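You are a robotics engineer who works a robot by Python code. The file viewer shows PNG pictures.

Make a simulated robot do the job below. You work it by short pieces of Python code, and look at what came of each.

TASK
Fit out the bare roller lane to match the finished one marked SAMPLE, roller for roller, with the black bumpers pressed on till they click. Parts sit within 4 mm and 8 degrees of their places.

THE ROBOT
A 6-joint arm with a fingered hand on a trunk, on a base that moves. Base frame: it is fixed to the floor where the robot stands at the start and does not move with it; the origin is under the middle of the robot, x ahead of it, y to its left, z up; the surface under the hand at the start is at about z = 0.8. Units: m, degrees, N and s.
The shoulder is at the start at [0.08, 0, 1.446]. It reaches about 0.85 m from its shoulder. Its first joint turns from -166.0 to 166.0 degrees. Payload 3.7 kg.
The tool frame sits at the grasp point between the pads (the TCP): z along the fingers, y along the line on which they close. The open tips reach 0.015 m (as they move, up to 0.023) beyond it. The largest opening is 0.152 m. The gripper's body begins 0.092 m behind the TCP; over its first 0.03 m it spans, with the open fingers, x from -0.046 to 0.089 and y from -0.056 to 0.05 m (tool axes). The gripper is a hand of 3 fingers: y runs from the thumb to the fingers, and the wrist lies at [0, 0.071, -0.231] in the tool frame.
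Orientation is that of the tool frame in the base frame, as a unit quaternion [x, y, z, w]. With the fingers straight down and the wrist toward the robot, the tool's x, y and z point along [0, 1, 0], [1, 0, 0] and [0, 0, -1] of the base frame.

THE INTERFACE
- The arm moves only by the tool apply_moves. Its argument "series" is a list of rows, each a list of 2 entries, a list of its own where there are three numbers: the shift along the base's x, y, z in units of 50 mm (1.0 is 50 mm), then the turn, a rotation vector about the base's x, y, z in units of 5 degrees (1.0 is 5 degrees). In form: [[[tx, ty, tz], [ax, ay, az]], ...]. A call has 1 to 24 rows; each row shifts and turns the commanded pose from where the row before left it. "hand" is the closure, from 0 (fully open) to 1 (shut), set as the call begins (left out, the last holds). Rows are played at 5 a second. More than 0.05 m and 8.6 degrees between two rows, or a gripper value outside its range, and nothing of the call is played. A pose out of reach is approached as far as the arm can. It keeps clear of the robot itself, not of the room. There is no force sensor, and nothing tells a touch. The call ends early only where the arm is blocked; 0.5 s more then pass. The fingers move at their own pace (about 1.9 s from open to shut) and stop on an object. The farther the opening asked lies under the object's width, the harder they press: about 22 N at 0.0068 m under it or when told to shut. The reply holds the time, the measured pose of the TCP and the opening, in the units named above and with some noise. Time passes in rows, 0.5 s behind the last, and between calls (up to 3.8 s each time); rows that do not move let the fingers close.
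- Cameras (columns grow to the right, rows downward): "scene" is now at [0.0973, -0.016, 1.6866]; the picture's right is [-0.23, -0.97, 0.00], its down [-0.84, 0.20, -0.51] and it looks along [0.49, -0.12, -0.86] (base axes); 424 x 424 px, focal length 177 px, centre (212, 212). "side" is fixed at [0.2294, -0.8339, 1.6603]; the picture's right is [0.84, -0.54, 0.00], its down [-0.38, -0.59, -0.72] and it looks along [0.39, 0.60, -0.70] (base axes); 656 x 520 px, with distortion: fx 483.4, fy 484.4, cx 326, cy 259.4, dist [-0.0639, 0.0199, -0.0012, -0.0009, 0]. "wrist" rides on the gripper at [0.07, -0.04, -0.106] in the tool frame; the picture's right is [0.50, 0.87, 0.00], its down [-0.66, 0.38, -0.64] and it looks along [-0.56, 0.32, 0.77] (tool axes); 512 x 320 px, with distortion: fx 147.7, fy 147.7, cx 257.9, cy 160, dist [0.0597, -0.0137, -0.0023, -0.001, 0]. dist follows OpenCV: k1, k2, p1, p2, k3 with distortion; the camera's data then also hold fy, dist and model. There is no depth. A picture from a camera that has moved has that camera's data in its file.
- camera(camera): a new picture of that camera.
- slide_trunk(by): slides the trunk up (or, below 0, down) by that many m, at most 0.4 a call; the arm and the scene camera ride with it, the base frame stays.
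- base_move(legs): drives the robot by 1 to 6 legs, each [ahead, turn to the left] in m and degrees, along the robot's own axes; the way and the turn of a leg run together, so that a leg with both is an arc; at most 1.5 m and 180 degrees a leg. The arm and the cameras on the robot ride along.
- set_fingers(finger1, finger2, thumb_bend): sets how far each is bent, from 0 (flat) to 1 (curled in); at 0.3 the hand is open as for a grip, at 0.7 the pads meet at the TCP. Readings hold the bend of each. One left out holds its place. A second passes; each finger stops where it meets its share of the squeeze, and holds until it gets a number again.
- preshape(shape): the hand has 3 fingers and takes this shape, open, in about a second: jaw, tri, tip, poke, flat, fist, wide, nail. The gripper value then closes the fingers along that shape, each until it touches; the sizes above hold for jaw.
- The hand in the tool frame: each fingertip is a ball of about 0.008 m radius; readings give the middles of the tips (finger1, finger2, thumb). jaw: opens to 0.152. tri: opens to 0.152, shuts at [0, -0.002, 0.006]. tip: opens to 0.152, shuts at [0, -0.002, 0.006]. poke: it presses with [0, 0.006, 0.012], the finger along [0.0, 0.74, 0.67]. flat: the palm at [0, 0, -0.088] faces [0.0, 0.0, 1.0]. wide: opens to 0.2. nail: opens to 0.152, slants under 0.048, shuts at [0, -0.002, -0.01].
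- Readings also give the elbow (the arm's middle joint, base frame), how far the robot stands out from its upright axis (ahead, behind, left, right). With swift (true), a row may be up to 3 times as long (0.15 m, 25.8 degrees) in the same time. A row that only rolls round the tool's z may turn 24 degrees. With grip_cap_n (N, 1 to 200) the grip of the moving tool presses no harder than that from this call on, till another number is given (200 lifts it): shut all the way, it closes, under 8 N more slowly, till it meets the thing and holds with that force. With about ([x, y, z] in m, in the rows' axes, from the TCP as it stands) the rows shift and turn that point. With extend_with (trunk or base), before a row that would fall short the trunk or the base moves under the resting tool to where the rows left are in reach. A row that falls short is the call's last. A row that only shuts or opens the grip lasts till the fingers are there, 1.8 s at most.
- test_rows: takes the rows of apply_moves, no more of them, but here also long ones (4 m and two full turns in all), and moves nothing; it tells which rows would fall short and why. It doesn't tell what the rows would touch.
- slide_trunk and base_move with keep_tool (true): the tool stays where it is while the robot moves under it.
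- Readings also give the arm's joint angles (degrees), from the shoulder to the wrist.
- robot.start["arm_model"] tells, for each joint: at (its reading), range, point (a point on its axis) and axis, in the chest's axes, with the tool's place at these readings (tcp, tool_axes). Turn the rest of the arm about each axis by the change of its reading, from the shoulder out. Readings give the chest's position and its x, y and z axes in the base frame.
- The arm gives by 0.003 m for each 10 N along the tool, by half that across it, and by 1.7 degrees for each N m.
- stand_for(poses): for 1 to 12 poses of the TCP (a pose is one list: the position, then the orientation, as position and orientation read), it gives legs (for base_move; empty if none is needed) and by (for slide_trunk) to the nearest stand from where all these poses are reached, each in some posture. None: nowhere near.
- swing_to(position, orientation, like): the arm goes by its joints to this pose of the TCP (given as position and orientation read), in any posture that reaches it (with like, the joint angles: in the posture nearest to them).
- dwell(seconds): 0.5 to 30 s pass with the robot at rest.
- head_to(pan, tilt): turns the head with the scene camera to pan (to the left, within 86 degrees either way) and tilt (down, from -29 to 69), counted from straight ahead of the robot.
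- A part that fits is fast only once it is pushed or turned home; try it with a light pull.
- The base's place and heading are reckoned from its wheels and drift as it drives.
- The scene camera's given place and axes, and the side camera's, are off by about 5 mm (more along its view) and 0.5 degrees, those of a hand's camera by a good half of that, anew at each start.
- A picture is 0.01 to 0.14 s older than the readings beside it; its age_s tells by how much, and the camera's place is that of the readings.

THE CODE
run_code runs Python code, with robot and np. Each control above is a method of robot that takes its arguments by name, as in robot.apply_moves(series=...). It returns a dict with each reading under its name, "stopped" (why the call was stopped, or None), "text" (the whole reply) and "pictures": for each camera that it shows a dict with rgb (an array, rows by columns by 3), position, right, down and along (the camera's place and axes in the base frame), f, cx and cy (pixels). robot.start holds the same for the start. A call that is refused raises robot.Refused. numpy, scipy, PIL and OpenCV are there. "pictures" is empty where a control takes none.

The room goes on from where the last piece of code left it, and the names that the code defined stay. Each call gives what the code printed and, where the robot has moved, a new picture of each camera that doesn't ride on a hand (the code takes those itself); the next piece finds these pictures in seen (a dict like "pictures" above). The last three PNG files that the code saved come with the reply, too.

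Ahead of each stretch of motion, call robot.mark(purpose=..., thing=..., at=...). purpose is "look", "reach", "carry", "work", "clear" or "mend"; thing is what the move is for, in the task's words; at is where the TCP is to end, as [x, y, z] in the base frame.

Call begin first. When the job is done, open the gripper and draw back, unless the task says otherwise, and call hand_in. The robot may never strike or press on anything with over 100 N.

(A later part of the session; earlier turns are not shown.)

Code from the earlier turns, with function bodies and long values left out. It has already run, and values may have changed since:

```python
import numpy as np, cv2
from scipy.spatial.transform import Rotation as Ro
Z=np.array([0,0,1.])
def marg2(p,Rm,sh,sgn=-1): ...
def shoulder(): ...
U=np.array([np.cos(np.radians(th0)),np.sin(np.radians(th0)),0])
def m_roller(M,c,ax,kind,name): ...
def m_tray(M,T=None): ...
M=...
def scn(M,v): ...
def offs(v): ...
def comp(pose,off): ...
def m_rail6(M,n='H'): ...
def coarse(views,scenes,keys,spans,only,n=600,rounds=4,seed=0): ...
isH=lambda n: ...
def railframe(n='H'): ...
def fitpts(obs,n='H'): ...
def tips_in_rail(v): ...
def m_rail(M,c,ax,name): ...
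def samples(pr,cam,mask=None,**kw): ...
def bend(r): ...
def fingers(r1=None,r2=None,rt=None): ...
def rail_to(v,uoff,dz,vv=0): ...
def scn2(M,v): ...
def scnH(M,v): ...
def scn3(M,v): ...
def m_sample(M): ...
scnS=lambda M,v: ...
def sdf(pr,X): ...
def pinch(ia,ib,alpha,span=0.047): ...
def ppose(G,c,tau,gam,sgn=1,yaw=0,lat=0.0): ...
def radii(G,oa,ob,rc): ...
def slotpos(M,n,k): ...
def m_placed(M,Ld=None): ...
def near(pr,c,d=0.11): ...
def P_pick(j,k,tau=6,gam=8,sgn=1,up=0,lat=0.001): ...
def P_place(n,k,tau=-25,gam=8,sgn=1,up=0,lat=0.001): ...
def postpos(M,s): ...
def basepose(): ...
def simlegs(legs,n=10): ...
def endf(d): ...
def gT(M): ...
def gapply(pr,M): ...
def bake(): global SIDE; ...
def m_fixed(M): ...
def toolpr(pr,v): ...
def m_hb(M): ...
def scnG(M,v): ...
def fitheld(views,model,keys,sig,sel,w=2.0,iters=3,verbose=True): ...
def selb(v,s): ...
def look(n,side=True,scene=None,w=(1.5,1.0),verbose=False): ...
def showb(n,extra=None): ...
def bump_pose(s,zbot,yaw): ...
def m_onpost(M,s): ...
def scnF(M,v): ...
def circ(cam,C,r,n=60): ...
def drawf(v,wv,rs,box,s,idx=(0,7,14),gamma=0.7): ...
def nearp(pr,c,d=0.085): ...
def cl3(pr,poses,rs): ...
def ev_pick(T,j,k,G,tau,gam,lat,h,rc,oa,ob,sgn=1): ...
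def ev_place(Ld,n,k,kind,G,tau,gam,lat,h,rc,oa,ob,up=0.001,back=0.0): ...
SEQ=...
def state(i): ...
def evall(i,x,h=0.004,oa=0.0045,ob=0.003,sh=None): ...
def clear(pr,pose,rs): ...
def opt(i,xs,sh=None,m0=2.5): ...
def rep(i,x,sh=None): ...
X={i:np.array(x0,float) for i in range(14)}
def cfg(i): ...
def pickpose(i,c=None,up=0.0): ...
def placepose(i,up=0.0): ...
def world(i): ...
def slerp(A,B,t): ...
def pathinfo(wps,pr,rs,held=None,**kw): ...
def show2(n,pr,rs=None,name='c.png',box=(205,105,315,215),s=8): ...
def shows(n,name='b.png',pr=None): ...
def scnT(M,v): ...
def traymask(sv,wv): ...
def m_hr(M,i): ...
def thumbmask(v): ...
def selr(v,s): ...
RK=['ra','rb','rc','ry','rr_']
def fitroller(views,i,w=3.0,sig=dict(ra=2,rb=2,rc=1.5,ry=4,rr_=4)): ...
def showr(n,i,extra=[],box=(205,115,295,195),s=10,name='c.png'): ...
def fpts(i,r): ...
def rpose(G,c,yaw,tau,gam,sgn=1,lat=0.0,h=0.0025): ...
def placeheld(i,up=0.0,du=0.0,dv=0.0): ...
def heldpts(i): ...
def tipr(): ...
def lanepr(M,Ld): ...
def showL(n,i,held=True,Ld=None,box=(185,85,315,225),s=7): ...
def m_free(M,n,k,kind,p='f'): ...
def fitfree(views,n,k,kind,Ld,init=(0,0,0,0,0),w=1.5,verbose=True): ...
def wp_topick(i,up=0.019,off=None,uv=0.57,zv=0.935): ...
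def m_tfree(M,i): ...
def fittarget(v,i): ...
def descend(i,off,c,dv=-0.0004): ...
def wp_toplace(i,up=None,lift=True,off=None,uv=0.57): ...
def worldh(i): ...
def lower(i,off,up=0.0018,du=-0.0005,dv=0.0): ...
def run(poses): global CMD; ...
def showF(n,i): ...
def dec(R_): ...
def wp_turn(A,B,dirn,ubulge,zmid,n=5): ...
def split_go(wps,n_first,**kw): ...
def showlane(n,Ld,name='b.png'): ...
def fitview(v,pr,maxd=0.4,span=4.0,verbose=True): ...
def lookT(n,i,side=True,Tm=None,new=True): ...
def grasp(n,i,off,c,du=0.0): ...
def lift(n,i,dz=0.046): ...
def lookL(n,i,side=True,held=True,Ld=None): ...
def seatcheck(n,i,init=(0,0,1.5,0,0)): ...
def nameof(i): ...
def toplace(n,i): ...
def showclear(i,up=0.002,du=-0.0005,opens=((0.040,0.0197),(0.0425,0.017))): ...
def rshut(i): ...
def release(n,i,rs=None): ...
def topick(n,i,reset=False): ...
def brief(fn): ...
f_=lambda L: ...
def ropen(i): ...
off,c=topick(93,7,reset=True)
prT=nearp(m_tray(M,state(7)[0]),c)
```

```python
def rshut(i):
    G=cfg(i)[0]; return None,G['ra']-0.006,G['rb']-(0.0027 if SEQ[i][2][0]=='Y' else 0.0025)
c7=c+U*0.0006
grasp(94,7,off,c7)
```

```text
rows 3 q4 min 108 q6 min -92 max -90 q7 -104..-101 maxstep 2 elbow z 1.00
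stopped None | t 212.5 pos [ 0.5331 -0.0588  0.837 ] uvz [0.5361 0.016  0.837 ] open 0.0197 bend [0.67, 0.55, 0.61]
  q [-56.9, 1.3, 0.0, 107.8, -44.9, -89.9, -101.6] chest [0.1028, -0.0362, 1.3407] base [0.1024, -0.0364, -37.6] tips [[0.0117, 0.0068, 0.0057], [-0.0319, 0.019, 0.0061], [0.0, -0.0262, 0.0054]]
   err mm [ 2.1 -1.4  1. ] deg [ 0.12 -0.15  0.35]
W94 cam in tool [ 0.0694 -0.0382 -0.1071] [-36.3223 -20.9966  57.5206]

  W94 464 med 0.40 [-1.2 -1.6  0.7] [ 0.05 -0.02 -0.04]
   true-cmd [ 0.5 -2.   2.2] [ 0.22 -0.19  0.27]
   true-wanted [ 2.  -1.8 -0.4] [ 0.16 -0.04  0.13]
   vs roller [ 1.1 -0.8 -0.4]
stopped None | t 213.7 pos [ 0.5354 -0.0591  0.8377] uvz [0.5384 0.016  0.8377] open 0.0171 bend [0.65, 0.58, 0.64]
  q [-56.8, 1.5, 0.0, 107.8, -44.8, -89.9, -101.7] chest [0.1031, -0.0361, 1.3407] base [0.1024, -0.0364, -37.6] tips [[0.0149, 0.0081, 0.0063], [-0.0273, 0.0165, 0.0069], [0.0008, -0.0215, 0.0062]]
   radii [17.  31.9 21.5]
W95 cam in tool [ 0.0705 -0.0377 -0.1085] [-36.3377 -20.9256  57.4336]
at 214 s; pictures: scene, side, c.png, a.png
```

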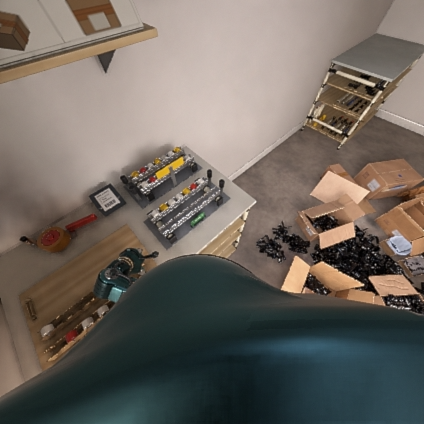

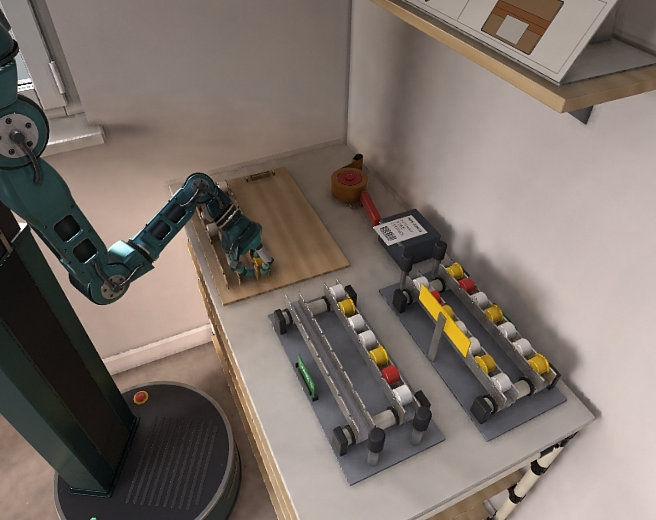

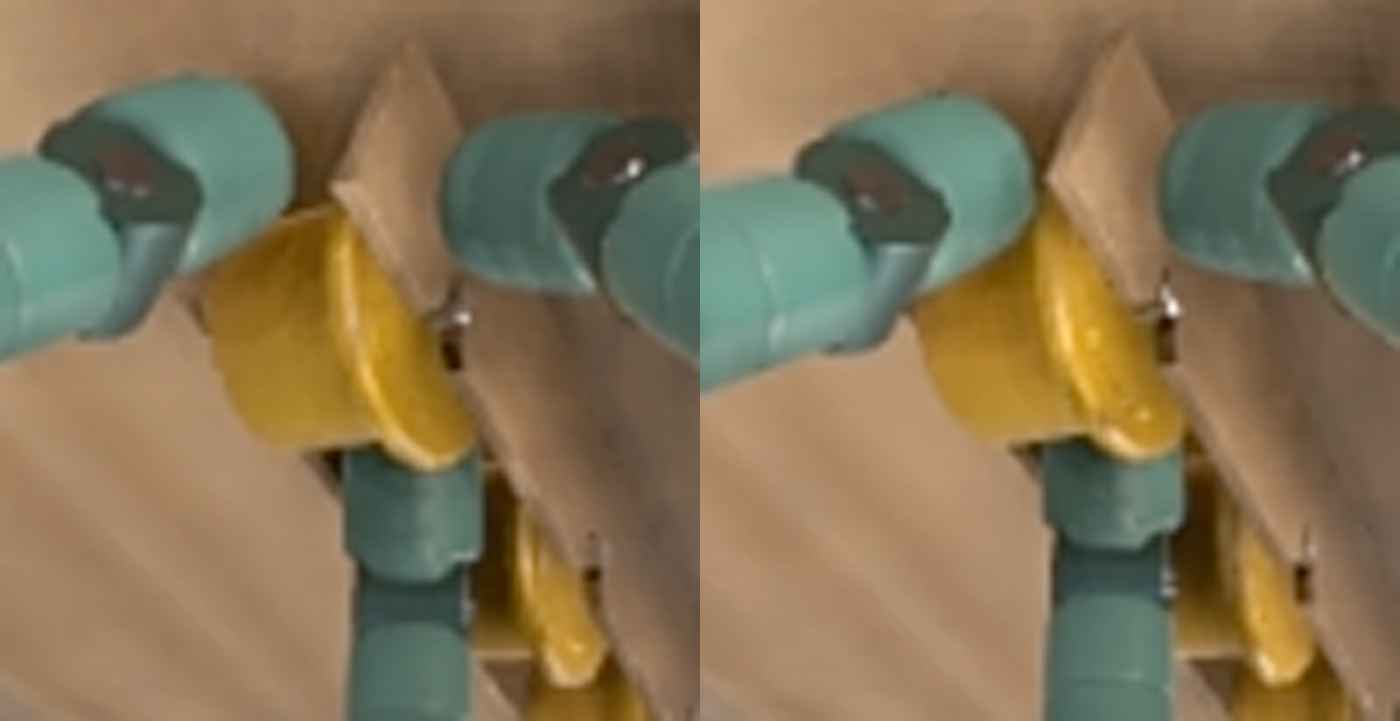

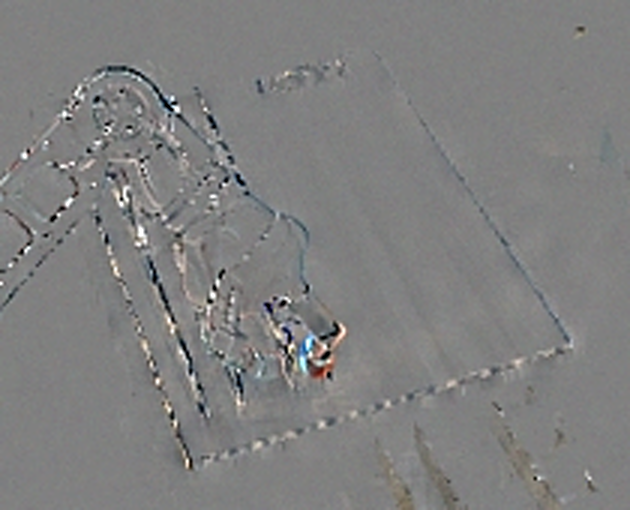

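```python
lift(96,7)
```

```text
rows 4 q4 min 109 q6 min -97 max -91 q7 -109..-102 maxstep 4 elbow z 1.00
stopped None | t 214.9 pos [ 0.5333 -0.0577  0.884 ] uvz [0.5361 0.0171 0.884 ] open 0.0222 bend [0.61, 0.57, 0.63]
  q [-57.1, 3.5, 0.0, 115.8, -45.4, -97.2, -108.7] chest [0.1027, -0.0359, 1.3406] base [0.1024, -0.0363, -37.6] tips [[0.0199, 0.0117, 0.0088], [-0.0273, 0.0165, 0.0069], [0.0008, -0.0215, 0.0062]]
   err mm [ 2.1 -0.3  2. ] deg [ 0.17 -0.25  0.24]
W96 cam in tool [ 0.0712 -0.039  -0.107 ] [-36.1675 -20.8736  57.3749]
ra=-2.4(0.2) rb=0.4(0.2) rc=-0.8(0.2) ry=0.5(0.2) rr_=0.6(0.2) n [457] med 0.3
   radii [23.1 31.9 21.5]
at 215 s; pictures: scene, side, a.png
```

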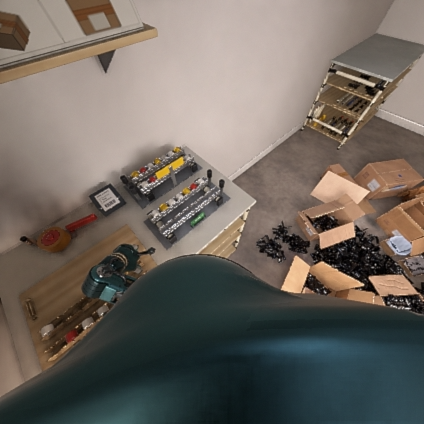

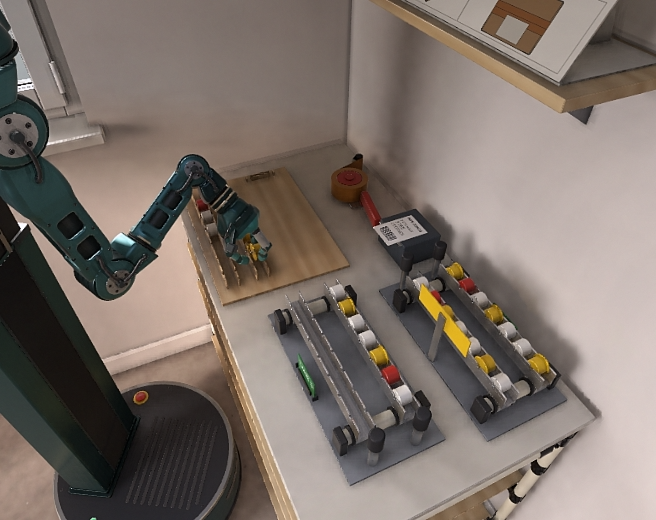

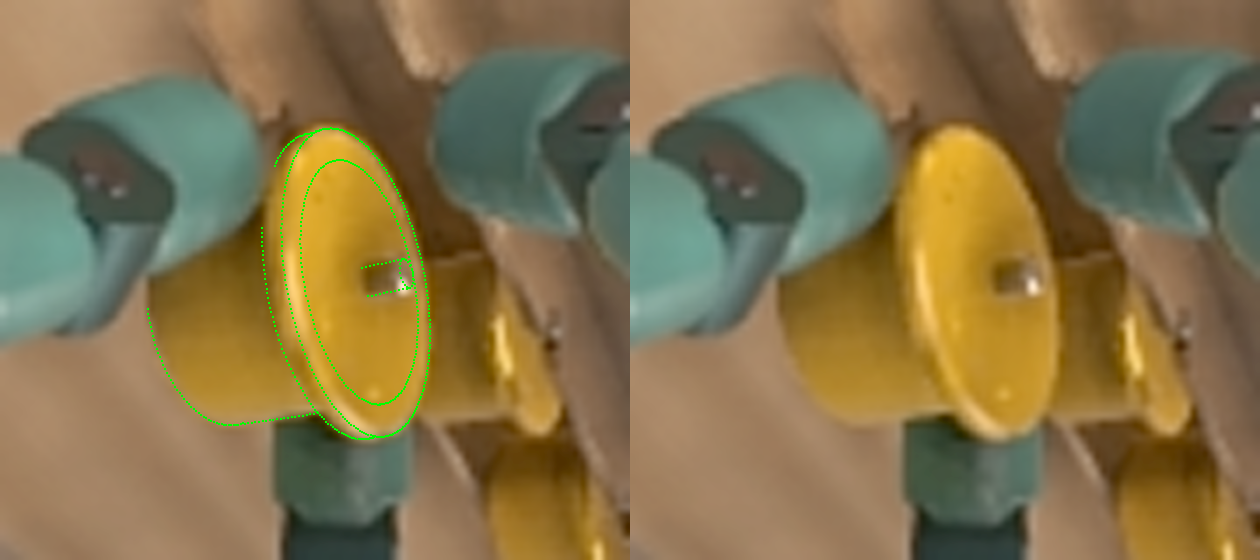

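```python
showclear(7,opens=((0.0354,0.0244),(0.037,0.0262),(0.038,0.024)))
print(dec(placeheld(7,0.002)[1]) if callable(dec) else '')
```

```text
shut [(8.6, 'Aslot'), (0.7, 'Awall'), (5.1, 'Awall')] arm 4.5
open 0.0354 0.0244 [(8.6, 'Aslot'), (-0.4, 'Awall'), (4.3, 'Awall')] own [8.6, 1.7, 2.5]
open 0.037 0.0262 [(8.6, 'Aslot'), (-0.7, 'Awall'), (3.9, 'Awall')] own [8.6, 3.1, 4.0]
open 0.038 0.024 [(8.6, 'Aslot'), (-0.9, 'Awall'), (4.4, 'Awall')] own [8.6, 4.0, 2.2]
(np.float64(119.28955837682778), np.float64(-18.666025118601357), np.float64(-13.610310216852708))
at 215 s; pictures: none, as the robot has not moved
```

```python
x7=np.array(X[7]).copy()
me=m_roller(M,*slotpos(M,*SEQ[7][1]),SEQ[7][2],'me')
for tq in (-24,-21,-18.8,-16,-13,-10,-6):
    X[7]=x7.copy(); X[7][3]=tq
    for du in (-0.0005,-0.0013):
        Qt=placeheld(7,0.002,du=du); pr=nearp(worldh(7),Qt[0])
        print(tq,du,'shut',f_(cl3(pr,[Qt],tipr())),'open',f_(cl3(pr,[(Qt[0]+Z*z,Qt[1]) for z in (0,0.004,0.008,0.016,0.03)],[tipr()[0],0.0365,0.0255])),'own',[round(x[0],1) for x in cl3(me,[(Qt[0]+Z*z,Qt[1]) for z in (0,0.003,0.006,0.009)],[tipr()[0],0.0365,0.0255])],'arm %.1f'%marg2(*Qt,shoulder()))
X[7]=x7.copy(); brief(placeheld); print({k:M[k] for k in RK})
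```

```text
-24 -0.0005 shut [(8.6, 'Aslot:0'), (0.4, 'Awall:6'), (6.0, 'Awall:0')] open [(8.6, 'Aslot:0'), (-0.9, 'Aslot:7'), (5.4, 'Awall:0')] own [8.7, 2.2, 3.5] arm 7.3
-24 -0.0013 shut [(9.4, 'Aslot:0'), (1.2, 'Awall:6'), (6.7, 'Awall:0')] open [(9.4, 'Aslot:0'), (-0.1, 'Aslot:7'), (6.0, 'Awall:0')] own [9.4, 2.2, 3.5] arm 7.1
-21 -0.0005 shut [(8.6, 'Aslot:0'), (0.4, 'Awall:6'), (5.5, 'Awall:0')] open [(8.6, 'Aslot:0'), (-0.6, 'Aslot:5'), (4.6, 'Awall:0')] own [8.6, 2.5, 3.5] arm 5.5
-21 -0.0013 shut [(9.4, 'Aslot:0'), (1.2, 'Awall:6'), (6.2, 'Awall:0')] open [(9.4, 'Aslot:0'), (0.2, 'Aslot:5'), (5.2, 'Awall:0')] own [9.3, 2.5, 3.5] arm 5.4
-18.8 -0.0005 shut [(8.6, 'Aslot:0'), (0.7, 'Awall:6'), (5.1, 'Awall:0')] open [(8.6, 'Aslot:0'), (-0.6, 'Awall:5'), (4.0, 'Awall:0')] own [8.6, 2.7, 3.4] arm 4.5
-18.8 -0.0013 shut [(9.4, 'Aslot:0'), (1.5, 'Awall:6'), (5.9, 'Awall:0')] open [(9.4, 'Aslot:0'), (0.2, 'Awall:5'), (4.7, 'Awall:0')] own [9.3, 2.7, 3.4] arm 4.4
-16 -0.0005 shut [(8.6, 'Aslot:0'), (1.1, 'Awall:5'), (4.7, 'Awall:0')] open [(8.6, 'Aslot:0'), (-0.4, 'Awall:5'), (3.4, 'Awall:0')] own [8.5, 2.9, 3.3] arm 3.4
-16 -0.0013 shut [(9.4, 'Aslot:0'), (1.9, 'Awall:5'), (5.5, 'Awall:0')] open [(9.4, 'Aslot:0'), (0.4, 'Awall:5'), (4.0, 'Awall:0')] own [9.3, 2.9, 3.3] arm 3.3
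-13 -0.0005 shut [(8.6, 'Aslot:0'), (1.4, 'Awall:4'), (4.4, 'Awall:0')] open [(8.6, 'Aslot:0'), (-0.2, 'Awall:4'), (2.7, 'Awall:0')] own [8.5, 3.0, 3.2] arm 2.6
-13 -0.0013 shut [(9.4, 'Aslot:0'), (2.2, 'Awall:4'), (5.1, 'Awall:0')] open [(9.4, 'Aslot:0'), (0.6, 'Awall:4'), (3.4, 'Awall:0')] own [9.2, 3.0, 3.2] arm 2.4
-10 -0.0005 shut [(8.6, 'Aslot:0'), (1.8, 'Awall:3'), (4.1, 'Awall:0')] open [(8.6, 'Aslot:0'), (0.1, 'Awall:3'), (2.2, 'Awall:0')] own [8.4, 3.1, 3.1] arm 1.9
-10 -0.0013 shut [(9.4, 'Aslot:0'), (2.6, 'Awall:3'), (4.9, 'Awall:0')] open [(9.4, 'Aslot:0'), (0.9, 'Awall:3'), (3.0, 'Awall:0')] own [9.2, 3.1, 3.1] arm 1.8
-6 -0.0005 shut [(8.6, 'Aslot:0'), (2.2, 'Awall:2'), (3.9, 'Awall:0')] open [(8.6, 'Aslot:0'), (0.5, 'Awall:2'), (1.8, 'Awall:0')] own [8.4, 3.3, 3.0] arm 1.3
-6 -0.0013 shut [(9.4, 'Aslot:0'), (3.0, 'Awall:2'), (4.7, 'Awall:0')] open [(9.4, 'Aslot:0'), (1.3, 'Awall:2'), (2.6, 'Awall:0')] own [9.1, 3.3, 3.0] arm 1.2
placeheld (i, up=0.0, du=0.0, dv=0.0) SEQ i [] ->_; ->('n', 'm'); ->('kind', 'sgn'); slotpos M ('n', 'm') () ->('c', 'ax'); placepose i () 1 [] ->R_; m_hr M i () 0 [] ->('b', 'R_'); b 2 [] 2 [] @ ->a; np cross ('a', 'ax') 0 [] () ->x; Ro from_rotvec x np linalg norm x () / np arcsin np linalg norm x () () * () as_matrix () R_ @ ->R_; c Z up * + ax 0 [] du * + ax 1 [] dv * + ('R_', 'b') 1 [] @ - R_ ret

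{'ra': -2.3634879798861865, 'rb': 0.41359710625584256, 'rc': -0.7624728938397329, 'ry': 0.5028088560491139, 'rr_': 0.5898389500734564}
at 215 s; pictures: none, as the robot has not moved
```

```python
placeheld0=placeheld; TW={}
def placeheld(i,up=0.0,du=0.0,dv=0.0):
    p,R_=placeheld0(i,up,du,dv)
    if i in TW:
        cc=slotpos(M,*SEQ[i][1])[0]; Rz=Ro.from_rotvec(Z*np.radians(TW[i])).as_matrix(); p=cc+Rz@(p-cc); R_=Rz@R_
    return p,R_
X[7]=x7.copy(); X[7][3]=-16.5
best=None
for tw in (-1.5,0,1.5):
    TW[7]=tw; Qt=placeheld(7,0.002,du=-0.0011); pr=nearp(worldh(7),Qt[0]); a=cl3(pr,[Qt],tipr())
    print(tw,f_(a),f_(cl3(pr,[(Qt[0]+Z*z,Qt[1]) for z in (0,0.004,0.008,0.016,0.03)],[tipr()[0],0.0355,0.0255])),'arm %.1f'%marg2(*Qt,shoulder()))
    if best is None or a[1][0]>best[0]: best=(a[1][0],tw)
TW[7]=best[1]
off=toplace(97,7); showclear(7,du=-0.0011,opens=((0.0354,0.0244),(0.037,0.0262)))
```

```text
-1.5 [(9.4, 'Aslot:0'), (0.6, 'Awall:5'), (5.9, 'Awall:0')] [(9.4, 'Aslot:0'), (-0.7, 'Awall:5'), (4.5, 'Awall:0')] arm 6.1
0 [(9.2, 'Aslot:0'), (1.6, 'Awall:5'), (5.4, 'Awall:0')] [(9.2, 'Aslot:0'), (0.4, 'Awall:5'), (4.0, 'Awall:0')] arm 3.5
1.5 [(8.9, 'Aslot:0'), (2.6, 'Awall:5'), (4.8, 'Awall:0')] [(8.9, 'Aslot:0'), (1.4, 'Awall:5'), (3.4, 'Awall:0')] arm 0.9
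   arm [13, 13, 13, 13, 13, 13, 13, 14, 11, 6, 3, 1, 0, 0]
   clear [29, 59, 58, 29, 23, 25, 26, 28, 29, 30, 26, 20, 10, 4]
   via shift [-0.  -0.  -0.  -0.  -0.   0.7  0.6 -0.2 -0.1 -0.2] margins [13. 13. 13. 13. 13. 13. 13. 14. 11.  7.  3.  1.  0.  0.]
   arm [13, 13, 13, 13, 13, 13, 13, 14, 11, 7, 3, 1, 0, 0]
   clear [29, 59, 58, 29, 23, 24, 25, 26, 28, 28, 25, 20, 10, 4]
Traceback (most recent call last):
  File "code160", line 14, in <module>
    off=toplace(97,7); showclear(7,du=-0.0011,opens=((0.0354,0.0244),(0.037,0.0262)))
AssertionError
at 215 s; pictures: none, as the robot has not moved
```

```python
X[7][3]=-17.8; TW[7]=0.7
off=toplace(97,7); showclear(7,du=-0.0011,opens=((0.0354,0.0244),(0.037,0.0262)))
```

```text
arm [13, 13, 13, 13, 13, 13, 13, 14, 12, 7, 4, 2, 1, 2]
   clear [29, 59, 58, 29, 23, 25, 26, 28, 29, 30, 27, 20, 10, 4]
   rows 14 q4 min 96 q6 min -98 max -52 q7 -171..-113 maxstep 8 elbow z 1.00
stopped None | t 218.2 pos [ 0.4854 -0.5268  0.9168] uvz [ 0.554  -0.4541  0.9168] open 0.0216 bend [0.61, 0.57, 0.64]
  q [13.9, 18.1, 0.0, 96.0, -8.9, -52.4, -170.5] chest [0.1026, -0.0361, 1.3406] base [0.1024, -0.0363, -37.6] tips [[0.0199, 0.0117, 0.0088], [-0.028, 0.016, 0.0077], [0.0, -0.0185, 0.0044]]
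   err mm [1.5 0.  1.1] deg [ 0.16 -0.01  0.35]
W97 cam in tool [ 0.0721 -0.0395 -0.1053] [-36.2885 -20.9423  57.4715]
ra=-2.6(0.1) rb=1.2(0.2) rc=-0.4(0.2) ry=-1.2(0.2) rr_=0.3(0.2) n [450] med 0.34

  W97 699 med 0.23 [-0.2  0.2  2.1] [0.03 0.06 0.03]
   true-cmd [ 0.4 -0.3  2.8] [0.22 0.05 0.38]
   roller-seat [-1.1  0.4 33.9] yaw -0.7 roll -0.7
shut [(8.7, 'Aslot'), (2.6, 'Awall'), (5.8, 'Awall')] arm -0.1
open 0.0354 0.0244 [(8.7, 'Aslot'), (1.6, 'Awall'), (3.5, 'Awall')] own [9.5, 1.4, 2.7]
open 0.037 0.0262 [(8.7, 'Aslot'), (1.2, 'Awall'), (3.0, 'Awall')] own [9.5, 2.9, 4.1]
at 218 s; pictures: scene, side, c.png, b.png
```

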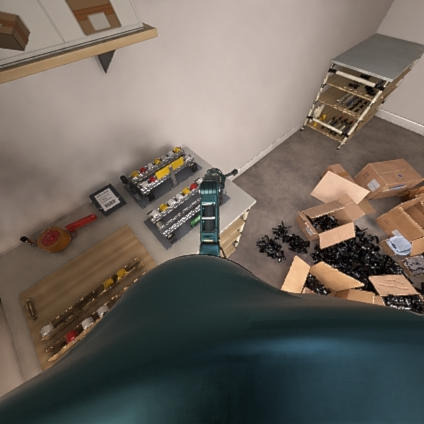

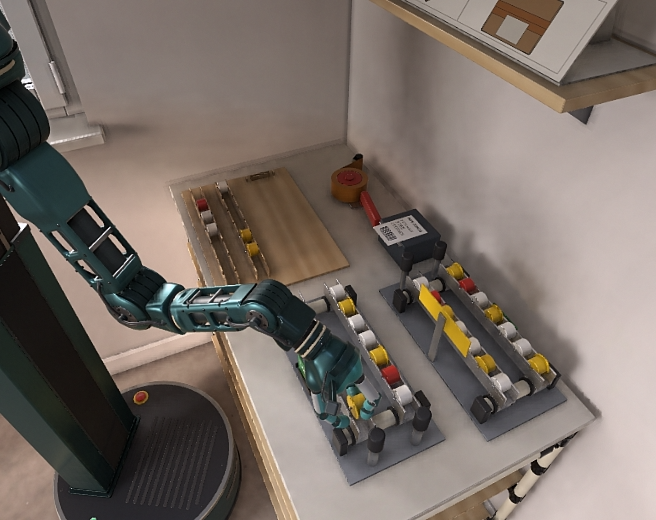

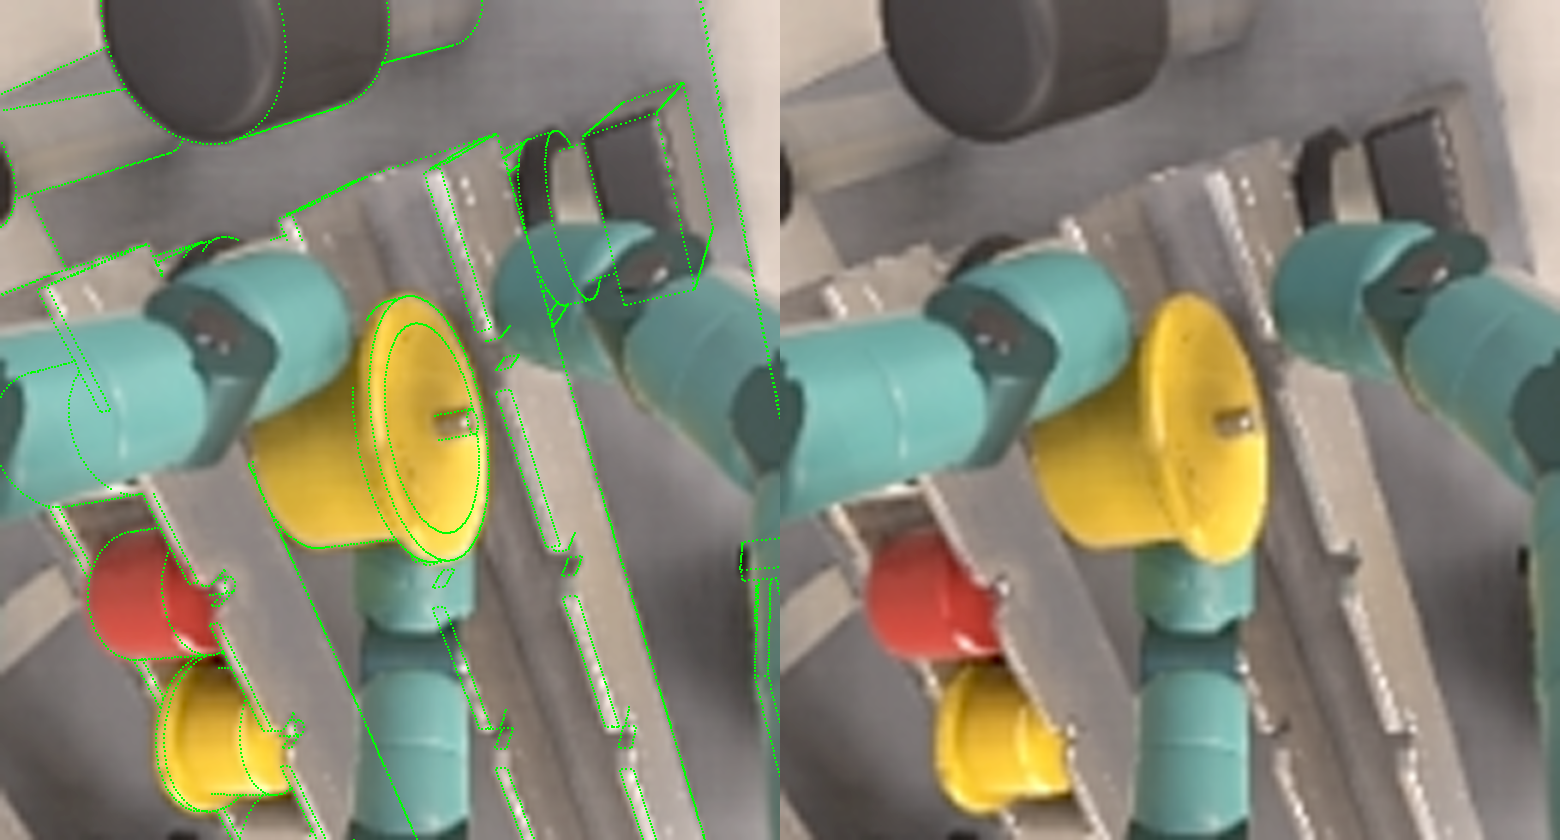

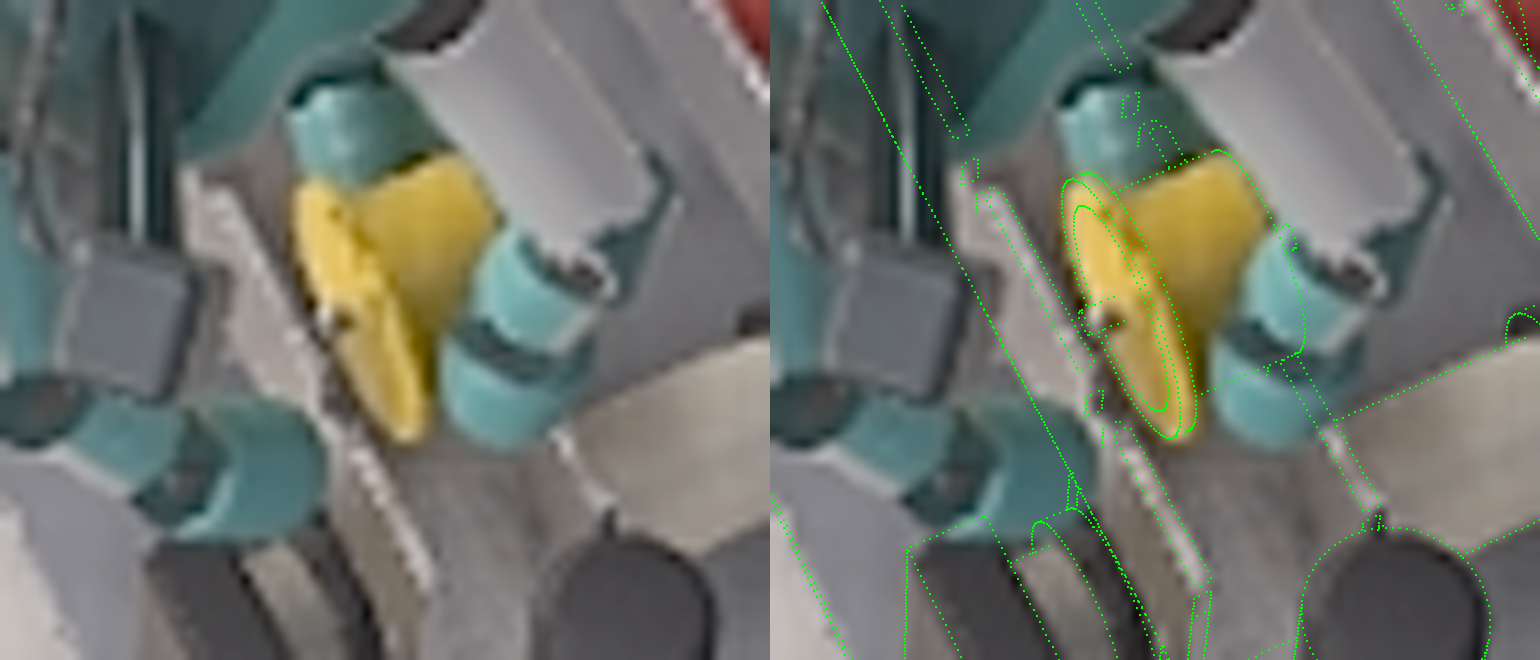

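```python
hp_=heldpts(7); print(type(hp_), np.shape(hp_))
for tw in (-0.8,-0.4,0):
  for du in (-0.0003,-0.0007):
    TW[7]=tw; Qt=placeheld(7,0.002,du=du); pr=nearp(worldh(7),Qt[0]); Qc=comp(Qt,off)
    ds=[]
    for z in (0.012,0.02,0.028):
        d,w=sdf(pr,Qt[0]+Z*z+hp_@Qt[1].T); ds.append((round(d.min()*1e3,1),pr[w[d.argmin()]][4]))
    print(tw,du,f_(cl3(pr,[Qt],tipr())),f_(cl3(pr,[(Qt[0]+Z*z,Qt[1]) for z in (0,0.004,0.008,0.016,0.03)],[tipr()[0],0.0355,0.0245])),'arm %.1f %.1f'%(marg2(*Qc,shoulder()),marg2(Qc[0]+Z*0.027,Qc[1],shoulder())),ds)
```

```text
<class 'numpy.ndarray'> (192, 3)
-0.8 -0.0003 [(8.1, 'Aslot:0'), (0.8, 'Awall:5'), (5.5, 'Awall:0')] [(8.1, 'Aslot:0'), (-0.3, 'Awall:5'), (3.3, 'Awall:0')] arm 3.6 2.2 [(np.float64(1.1), 'Awall'), (np.float64(1.1), 'Awall'), (np.float64(2.9), 'Awall')]
-0.8 -0.0007 [(8.5, 'Aslot:0'), (1.2, 'Awall:6'), (5.9, 'Awall:0')] [(8.5, 'Aslot:0'), (0.1, 'Awall:5'), (3.6, 'Awall:0')] arm 3.5 2.2 [(np.float64(0.7), 'Awall'), (np.float64(0.7), 'Awall'), (np.float64(2.8), 'Awall')]
-0.4 -0.0003 [(8.1, 'Aslot:0'), (1.1, 'Awall:5'), (5.4, 'Awall:0')] [(8.1, 'Aslot:0'), (0.0, 'Awall:5'), (3.2, 'Awall:0')] arm 2.9 1.6 [(np.float64(1.2), 'Awall'), (np.float64(1.2), 'Awall'), (np.float64(2.9), 'Awall')]
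-0.4 -0.0007 [(8.5, 'Aslot:0'), (1.5, 'Awall:6'), (5.7, 'Awall:0')] [(8.5, 'Aslot:0'), (0.4, 'Awall:5'), (3.5, 'Awall:0')] arm 2.8 1.5 [(np.float64(0.8), 'Awall'), (np.float64(0.8), 'Awall'), (np.float64(2.8), 'Awall')]
0 -0.0003 [(8.0, 'Aslot:0'), (1.3, 'Awall:5'), (5.2, 'Awall:0')] [(8.0, 'Aslot:0'), (0.3, 'Awall:5'), (3.0, 'Awall:0')] arm 2.2 1.0 [(np.float64(1.3), 'Aslot'), (np.float64(1.3), 'Aslot'), (np.float64(2.9), 'Awall')]
0 -0.0007 [(8.4, 'Aslot:0'), (1.7, 'Awall:5'), (5.6, 'Awall:0')] [(8.4, 'Aslot:0'), (0.7, 'Awall:5'), (3.4, 'Awall:0')] arm 2.1 0.9 [(np.float64(0.9), 'Aslot'), (np.float64(0.9), 'Aslot'), (np.float64(2.8), 'Awall')]
at 218 s; pictures: none, as the robot has not moved
```

```python
TW[7]=-0.3
lower(7,off,du=-0.0005,up=0.002,dv=-0.0002); f=seatcheck(98,7); print(f); showclear(7,opens=((0.0354,0.0244),(0.0345,0.0235)))
```

```text
move [  0.7  -0.3 -31.7] arm 2.6 [(7.7, 'Aslot'), (0.8, 'Awall'), (5.0, 'Awall')] [(7.7, 'Aslot'), (-1.6, 'Aslot'), (3.8, 'Awall')]
stopped None | t 219.4 pos [ 0.4852 -0.527   0.8847] uvz [ 0.5538 -0.4543  0.8847] open 0.0216 bend [0.61, 0.57, 0.64]
  q [13.5, 16.9, 0.0, 91.0, -10.5, -46.4, -168.9] chest [0.1026, -0.0362, 1.3407] base [0.1024, -0.0364, -37.6] tips [[0.0199, 0.0117, 0.0088], [-0.028, 0.016, 0.0077], [0.0, -0.0185, 0.0044]]
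   err mm [0.6 0.  0.7]
W98 cam in tool [ 0.0719 -0.041  -0.1082] [-36.4054 -21.0444  57.3014]

  W98 643 med 0.26 [0.2 0.7 1.4] [-0.02  0.03  0.  ]
   true-cmd [0.1 0.3 3.4] [ 0.05 -0.44 -0.  ]
fdu=1.1(0.6) fdv=1.6(0.5) fdz=0.7(0.8) fyw=0.1(0.7) frl=-0.8(0.8)
  W98 234 med 0.26 [0.2 0.7 1.4] [-0.02  0.03  0.  ]
[ 1.0733  1.6287  0.7079  0.0621 -0.7769]
shut [(8.2, 'Aslot'), (1.3, 'Awall'), (5.5, 'Awall')] arm 1.8
open 0.0354 0.0244 [(8.2, 'Aslot'), (0.3, 'Awall'), (3.3, 'Awall')] own [8.8, 1.4, 2.8]
open 0.0345 0.0235 [(8.2, 'Aslot'), (0.6, 'Awall'), (3.6, 'Awall')] own [8.8, 0.6, 2.0]
at 219 s; pictures: scene, side, c.png, b.png
```

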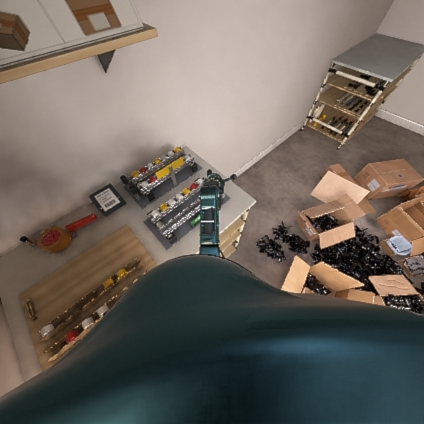

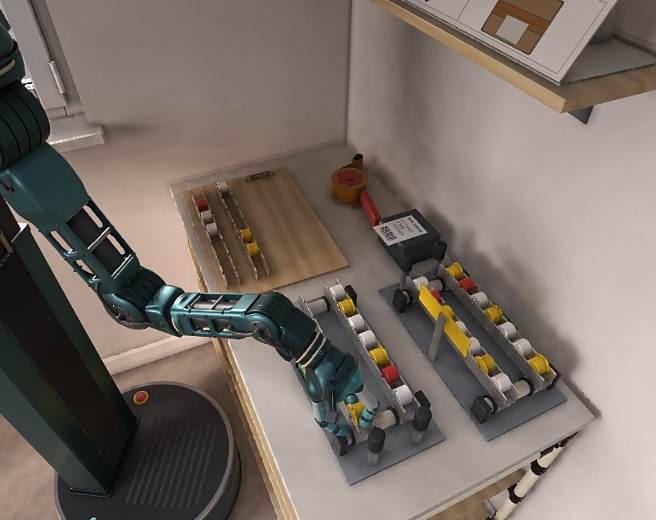

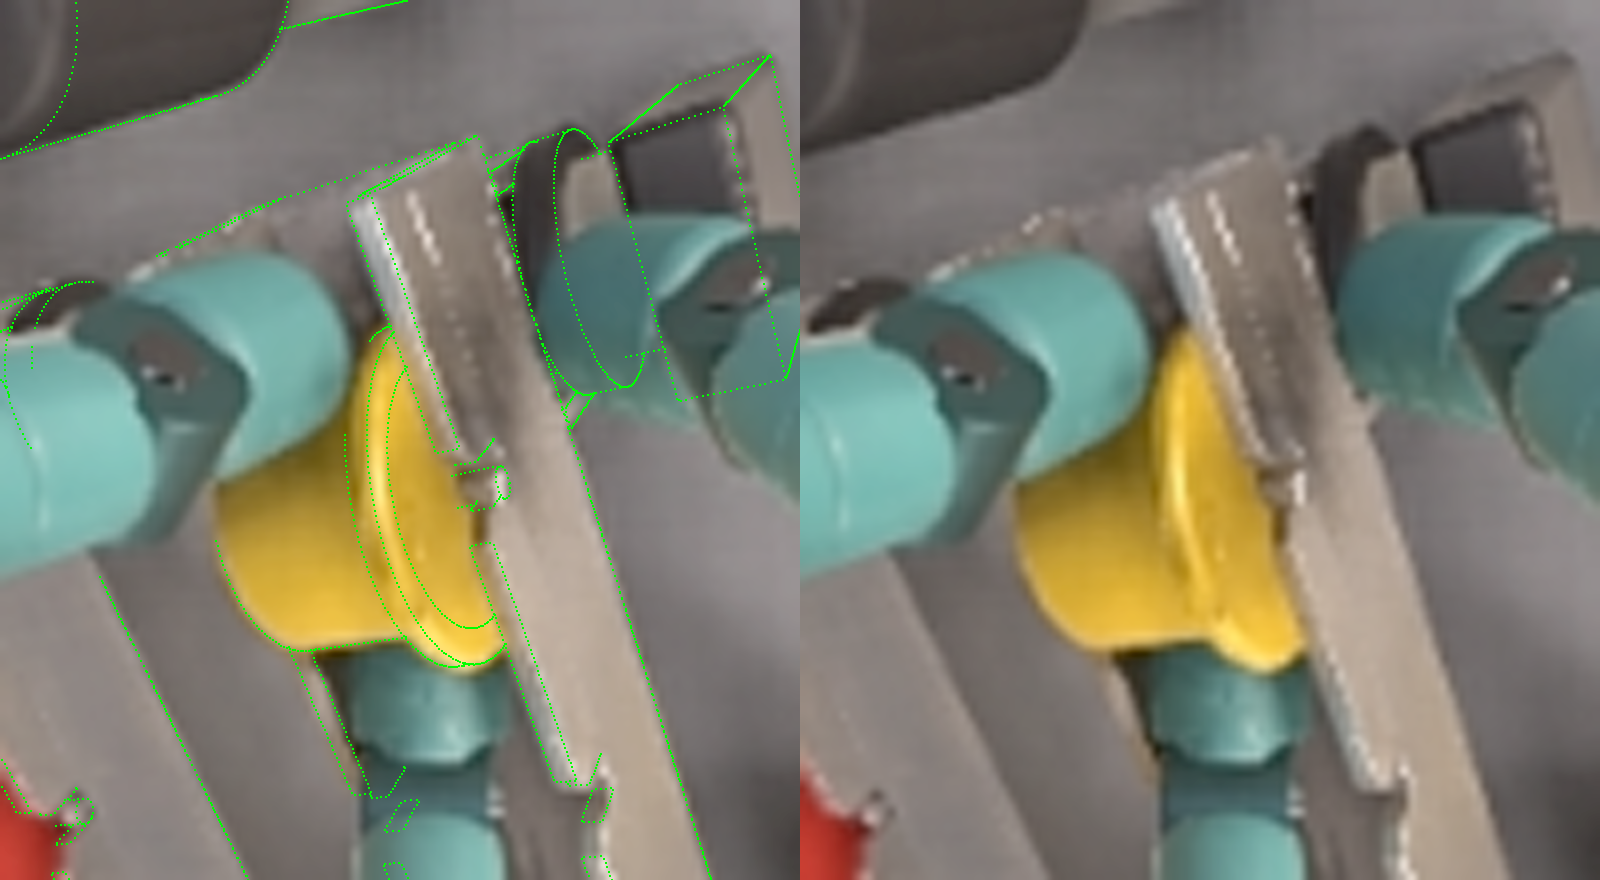

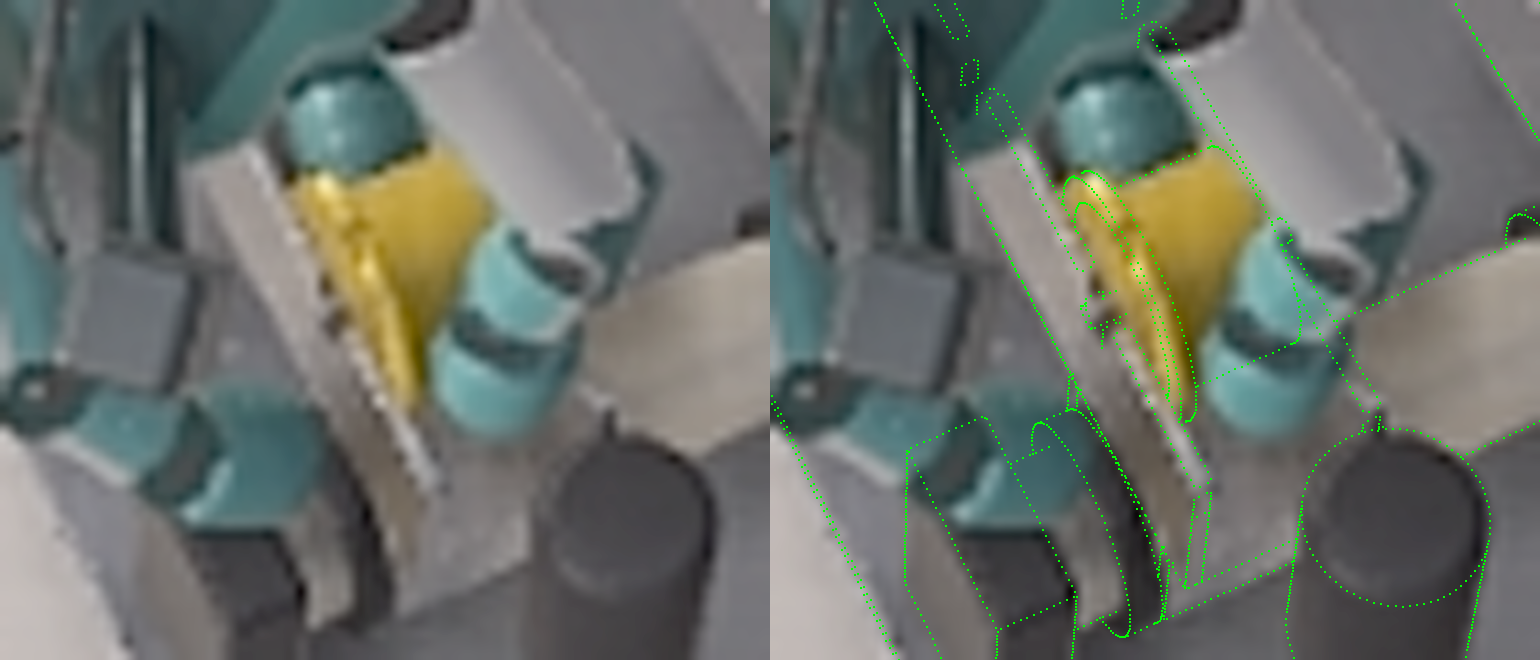

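```python
release(99,7,rs=(None,0.0355,0.0212))
```

```text
stopped None | t 220.7 pos [ 0.4851 -0.5262  0.8853] uvz [ 0.5536 -0.4536  0.8853] open 0.0242 bend [0.61, 0.55, 0.63]
  q [13.5, 16.8, 0.0, 91.1, -10.5, -46.4, -168.9] chest [0.1026, -0.0361, 1.3406] base [0.1024, -0.0363, -37.6] tips [[0.0199, 0.0117, 0.0088], [-0.0319, 0.0195, 0.007], [0.0003, -0.0218, 0.0049]]
W99 cam in tool [ 0.07   -0.0411 -0.1071] [-36.3966 -20.9766  57.3967]

  W99 642 med 0.26 [-0.6  0.1  1.5] [-0.01  0.    0.05]
   true-cmd [-0.   0.9  3.5] [ 0.07 -0.42 -0.01]
fdu=1.9(0.7) fdv=1.1(0.5) fdz=-2.3(0.9) fyw=-0.5(0.7) frl=1.3(0.8)
  W99 242 med 0.28 [-0.6  0.1  1.5] [-0.01  0.    0.05]
   own clearance [8.7 4.1 0.3]
at 221 s; pictures: scene, side, a.png, b.png
```

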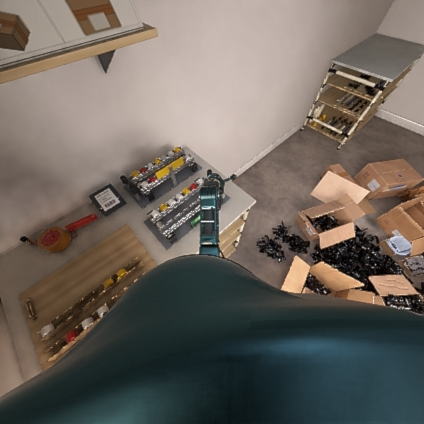

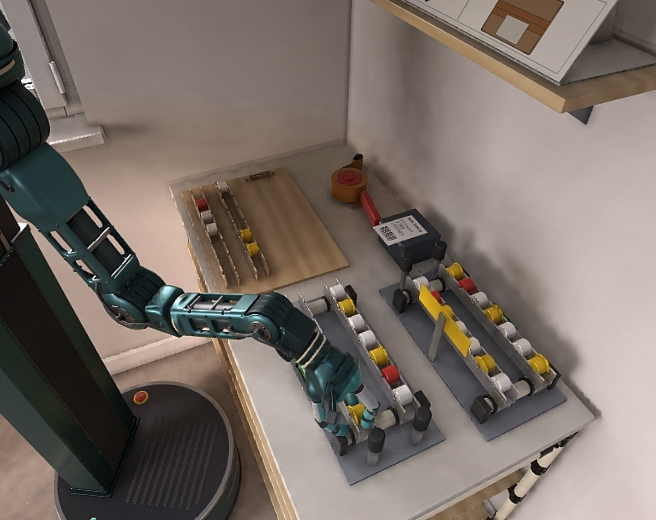

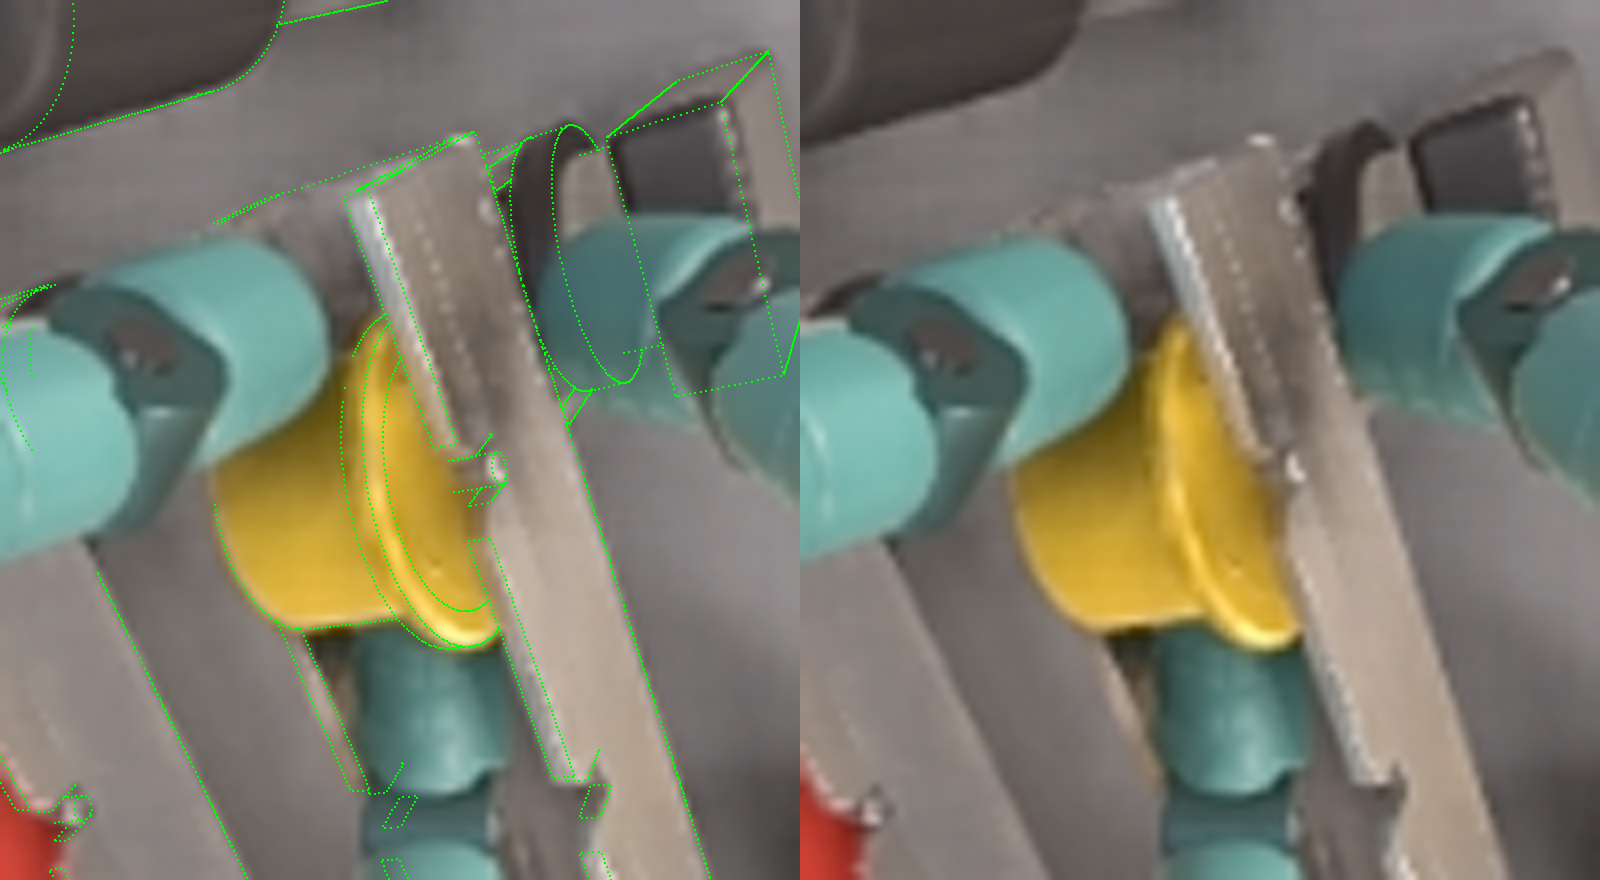

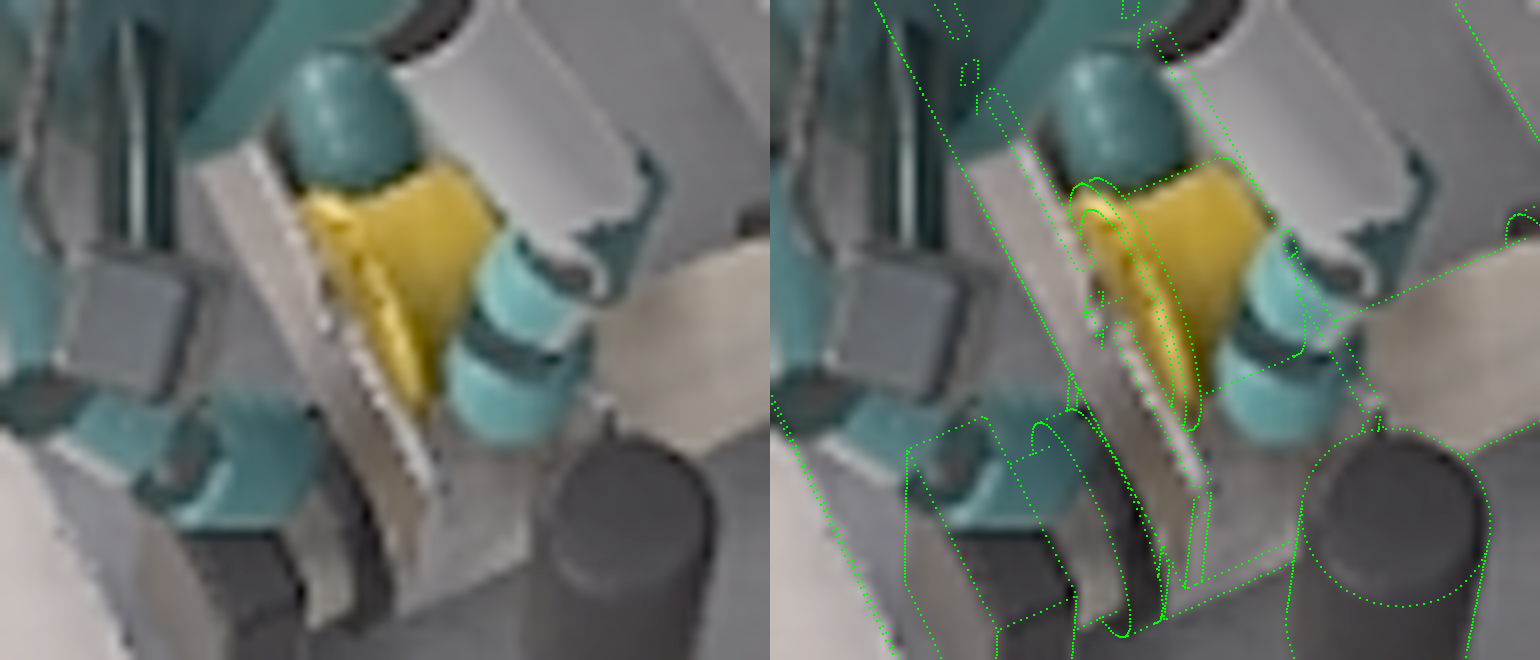

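```python
off,c=topick(100,8)
```

```text
arm [2, 2, 5, 9, 13, 13, 13, 12, 12, 12, 13, 13, 9, 6, 4, 3, 2, 2, 3, 5, 6]
   clear [1, 16, 36, 40, 39, 36, 33, 30, 36, 48, 68, 60, 49, 47, 48, 41, 40, 25, 21, 11, 6]
   rows 21 q4 min 70 q6 min -113 max -48 q7 -170..-74 maxstep 9 elbow z 1.00
stopped None | t 225.2 pos [0.5055 0.2361 0.8556] uvz [0.4677 0.3042 0.8556] open 0.0241 bend [0.61, 0.55, 0.63]
  q [-93.6, 30.3, 0.0, 70.2, -46.9, -109.0, -73.9] chest [0.1028, -0.036, 1.3406] base [0.1024, -0.0363, -37.6] tips [[0.0199, 0.0117, 0.0088], [-0.0319, 0.0195, 0.007], [-0.0005, -0.0204, 0.0062]]
   err mm [ 1.9 -2.1  0.4] deg [-0.15 -0.15 -0.17]
W100 cam in tool [ 0.0706 -0.0399 -0.1092] [-36.2306 -20.9461  57.4382]

  W100 737 med 0.22 [-0.7 -0.4  1.6] [-0.01 -0.03  0.18]
   true-cmd [ 0.7 -2.7  3.5] [-0.17 -0.2   0.01]
   true-wanted [ 1.7 -1.1 19.5] [-0.17 -0.2   0.01]
fdu=0.2(0.3) fdv=-0.0(0.3) fyw=-2.5(1.2)
  W100 106 med 0.26 [-0.7 -0.4  1.6] [-0.01 -0.03  0.18]
   open radii [23.1 37.4 20.4] clear [(10.4, 'twall:0'), (1.6, 't05:0'), (0.4, 't05:0')]
at 225 s; pictures: scene, side, c.png, b.png
```

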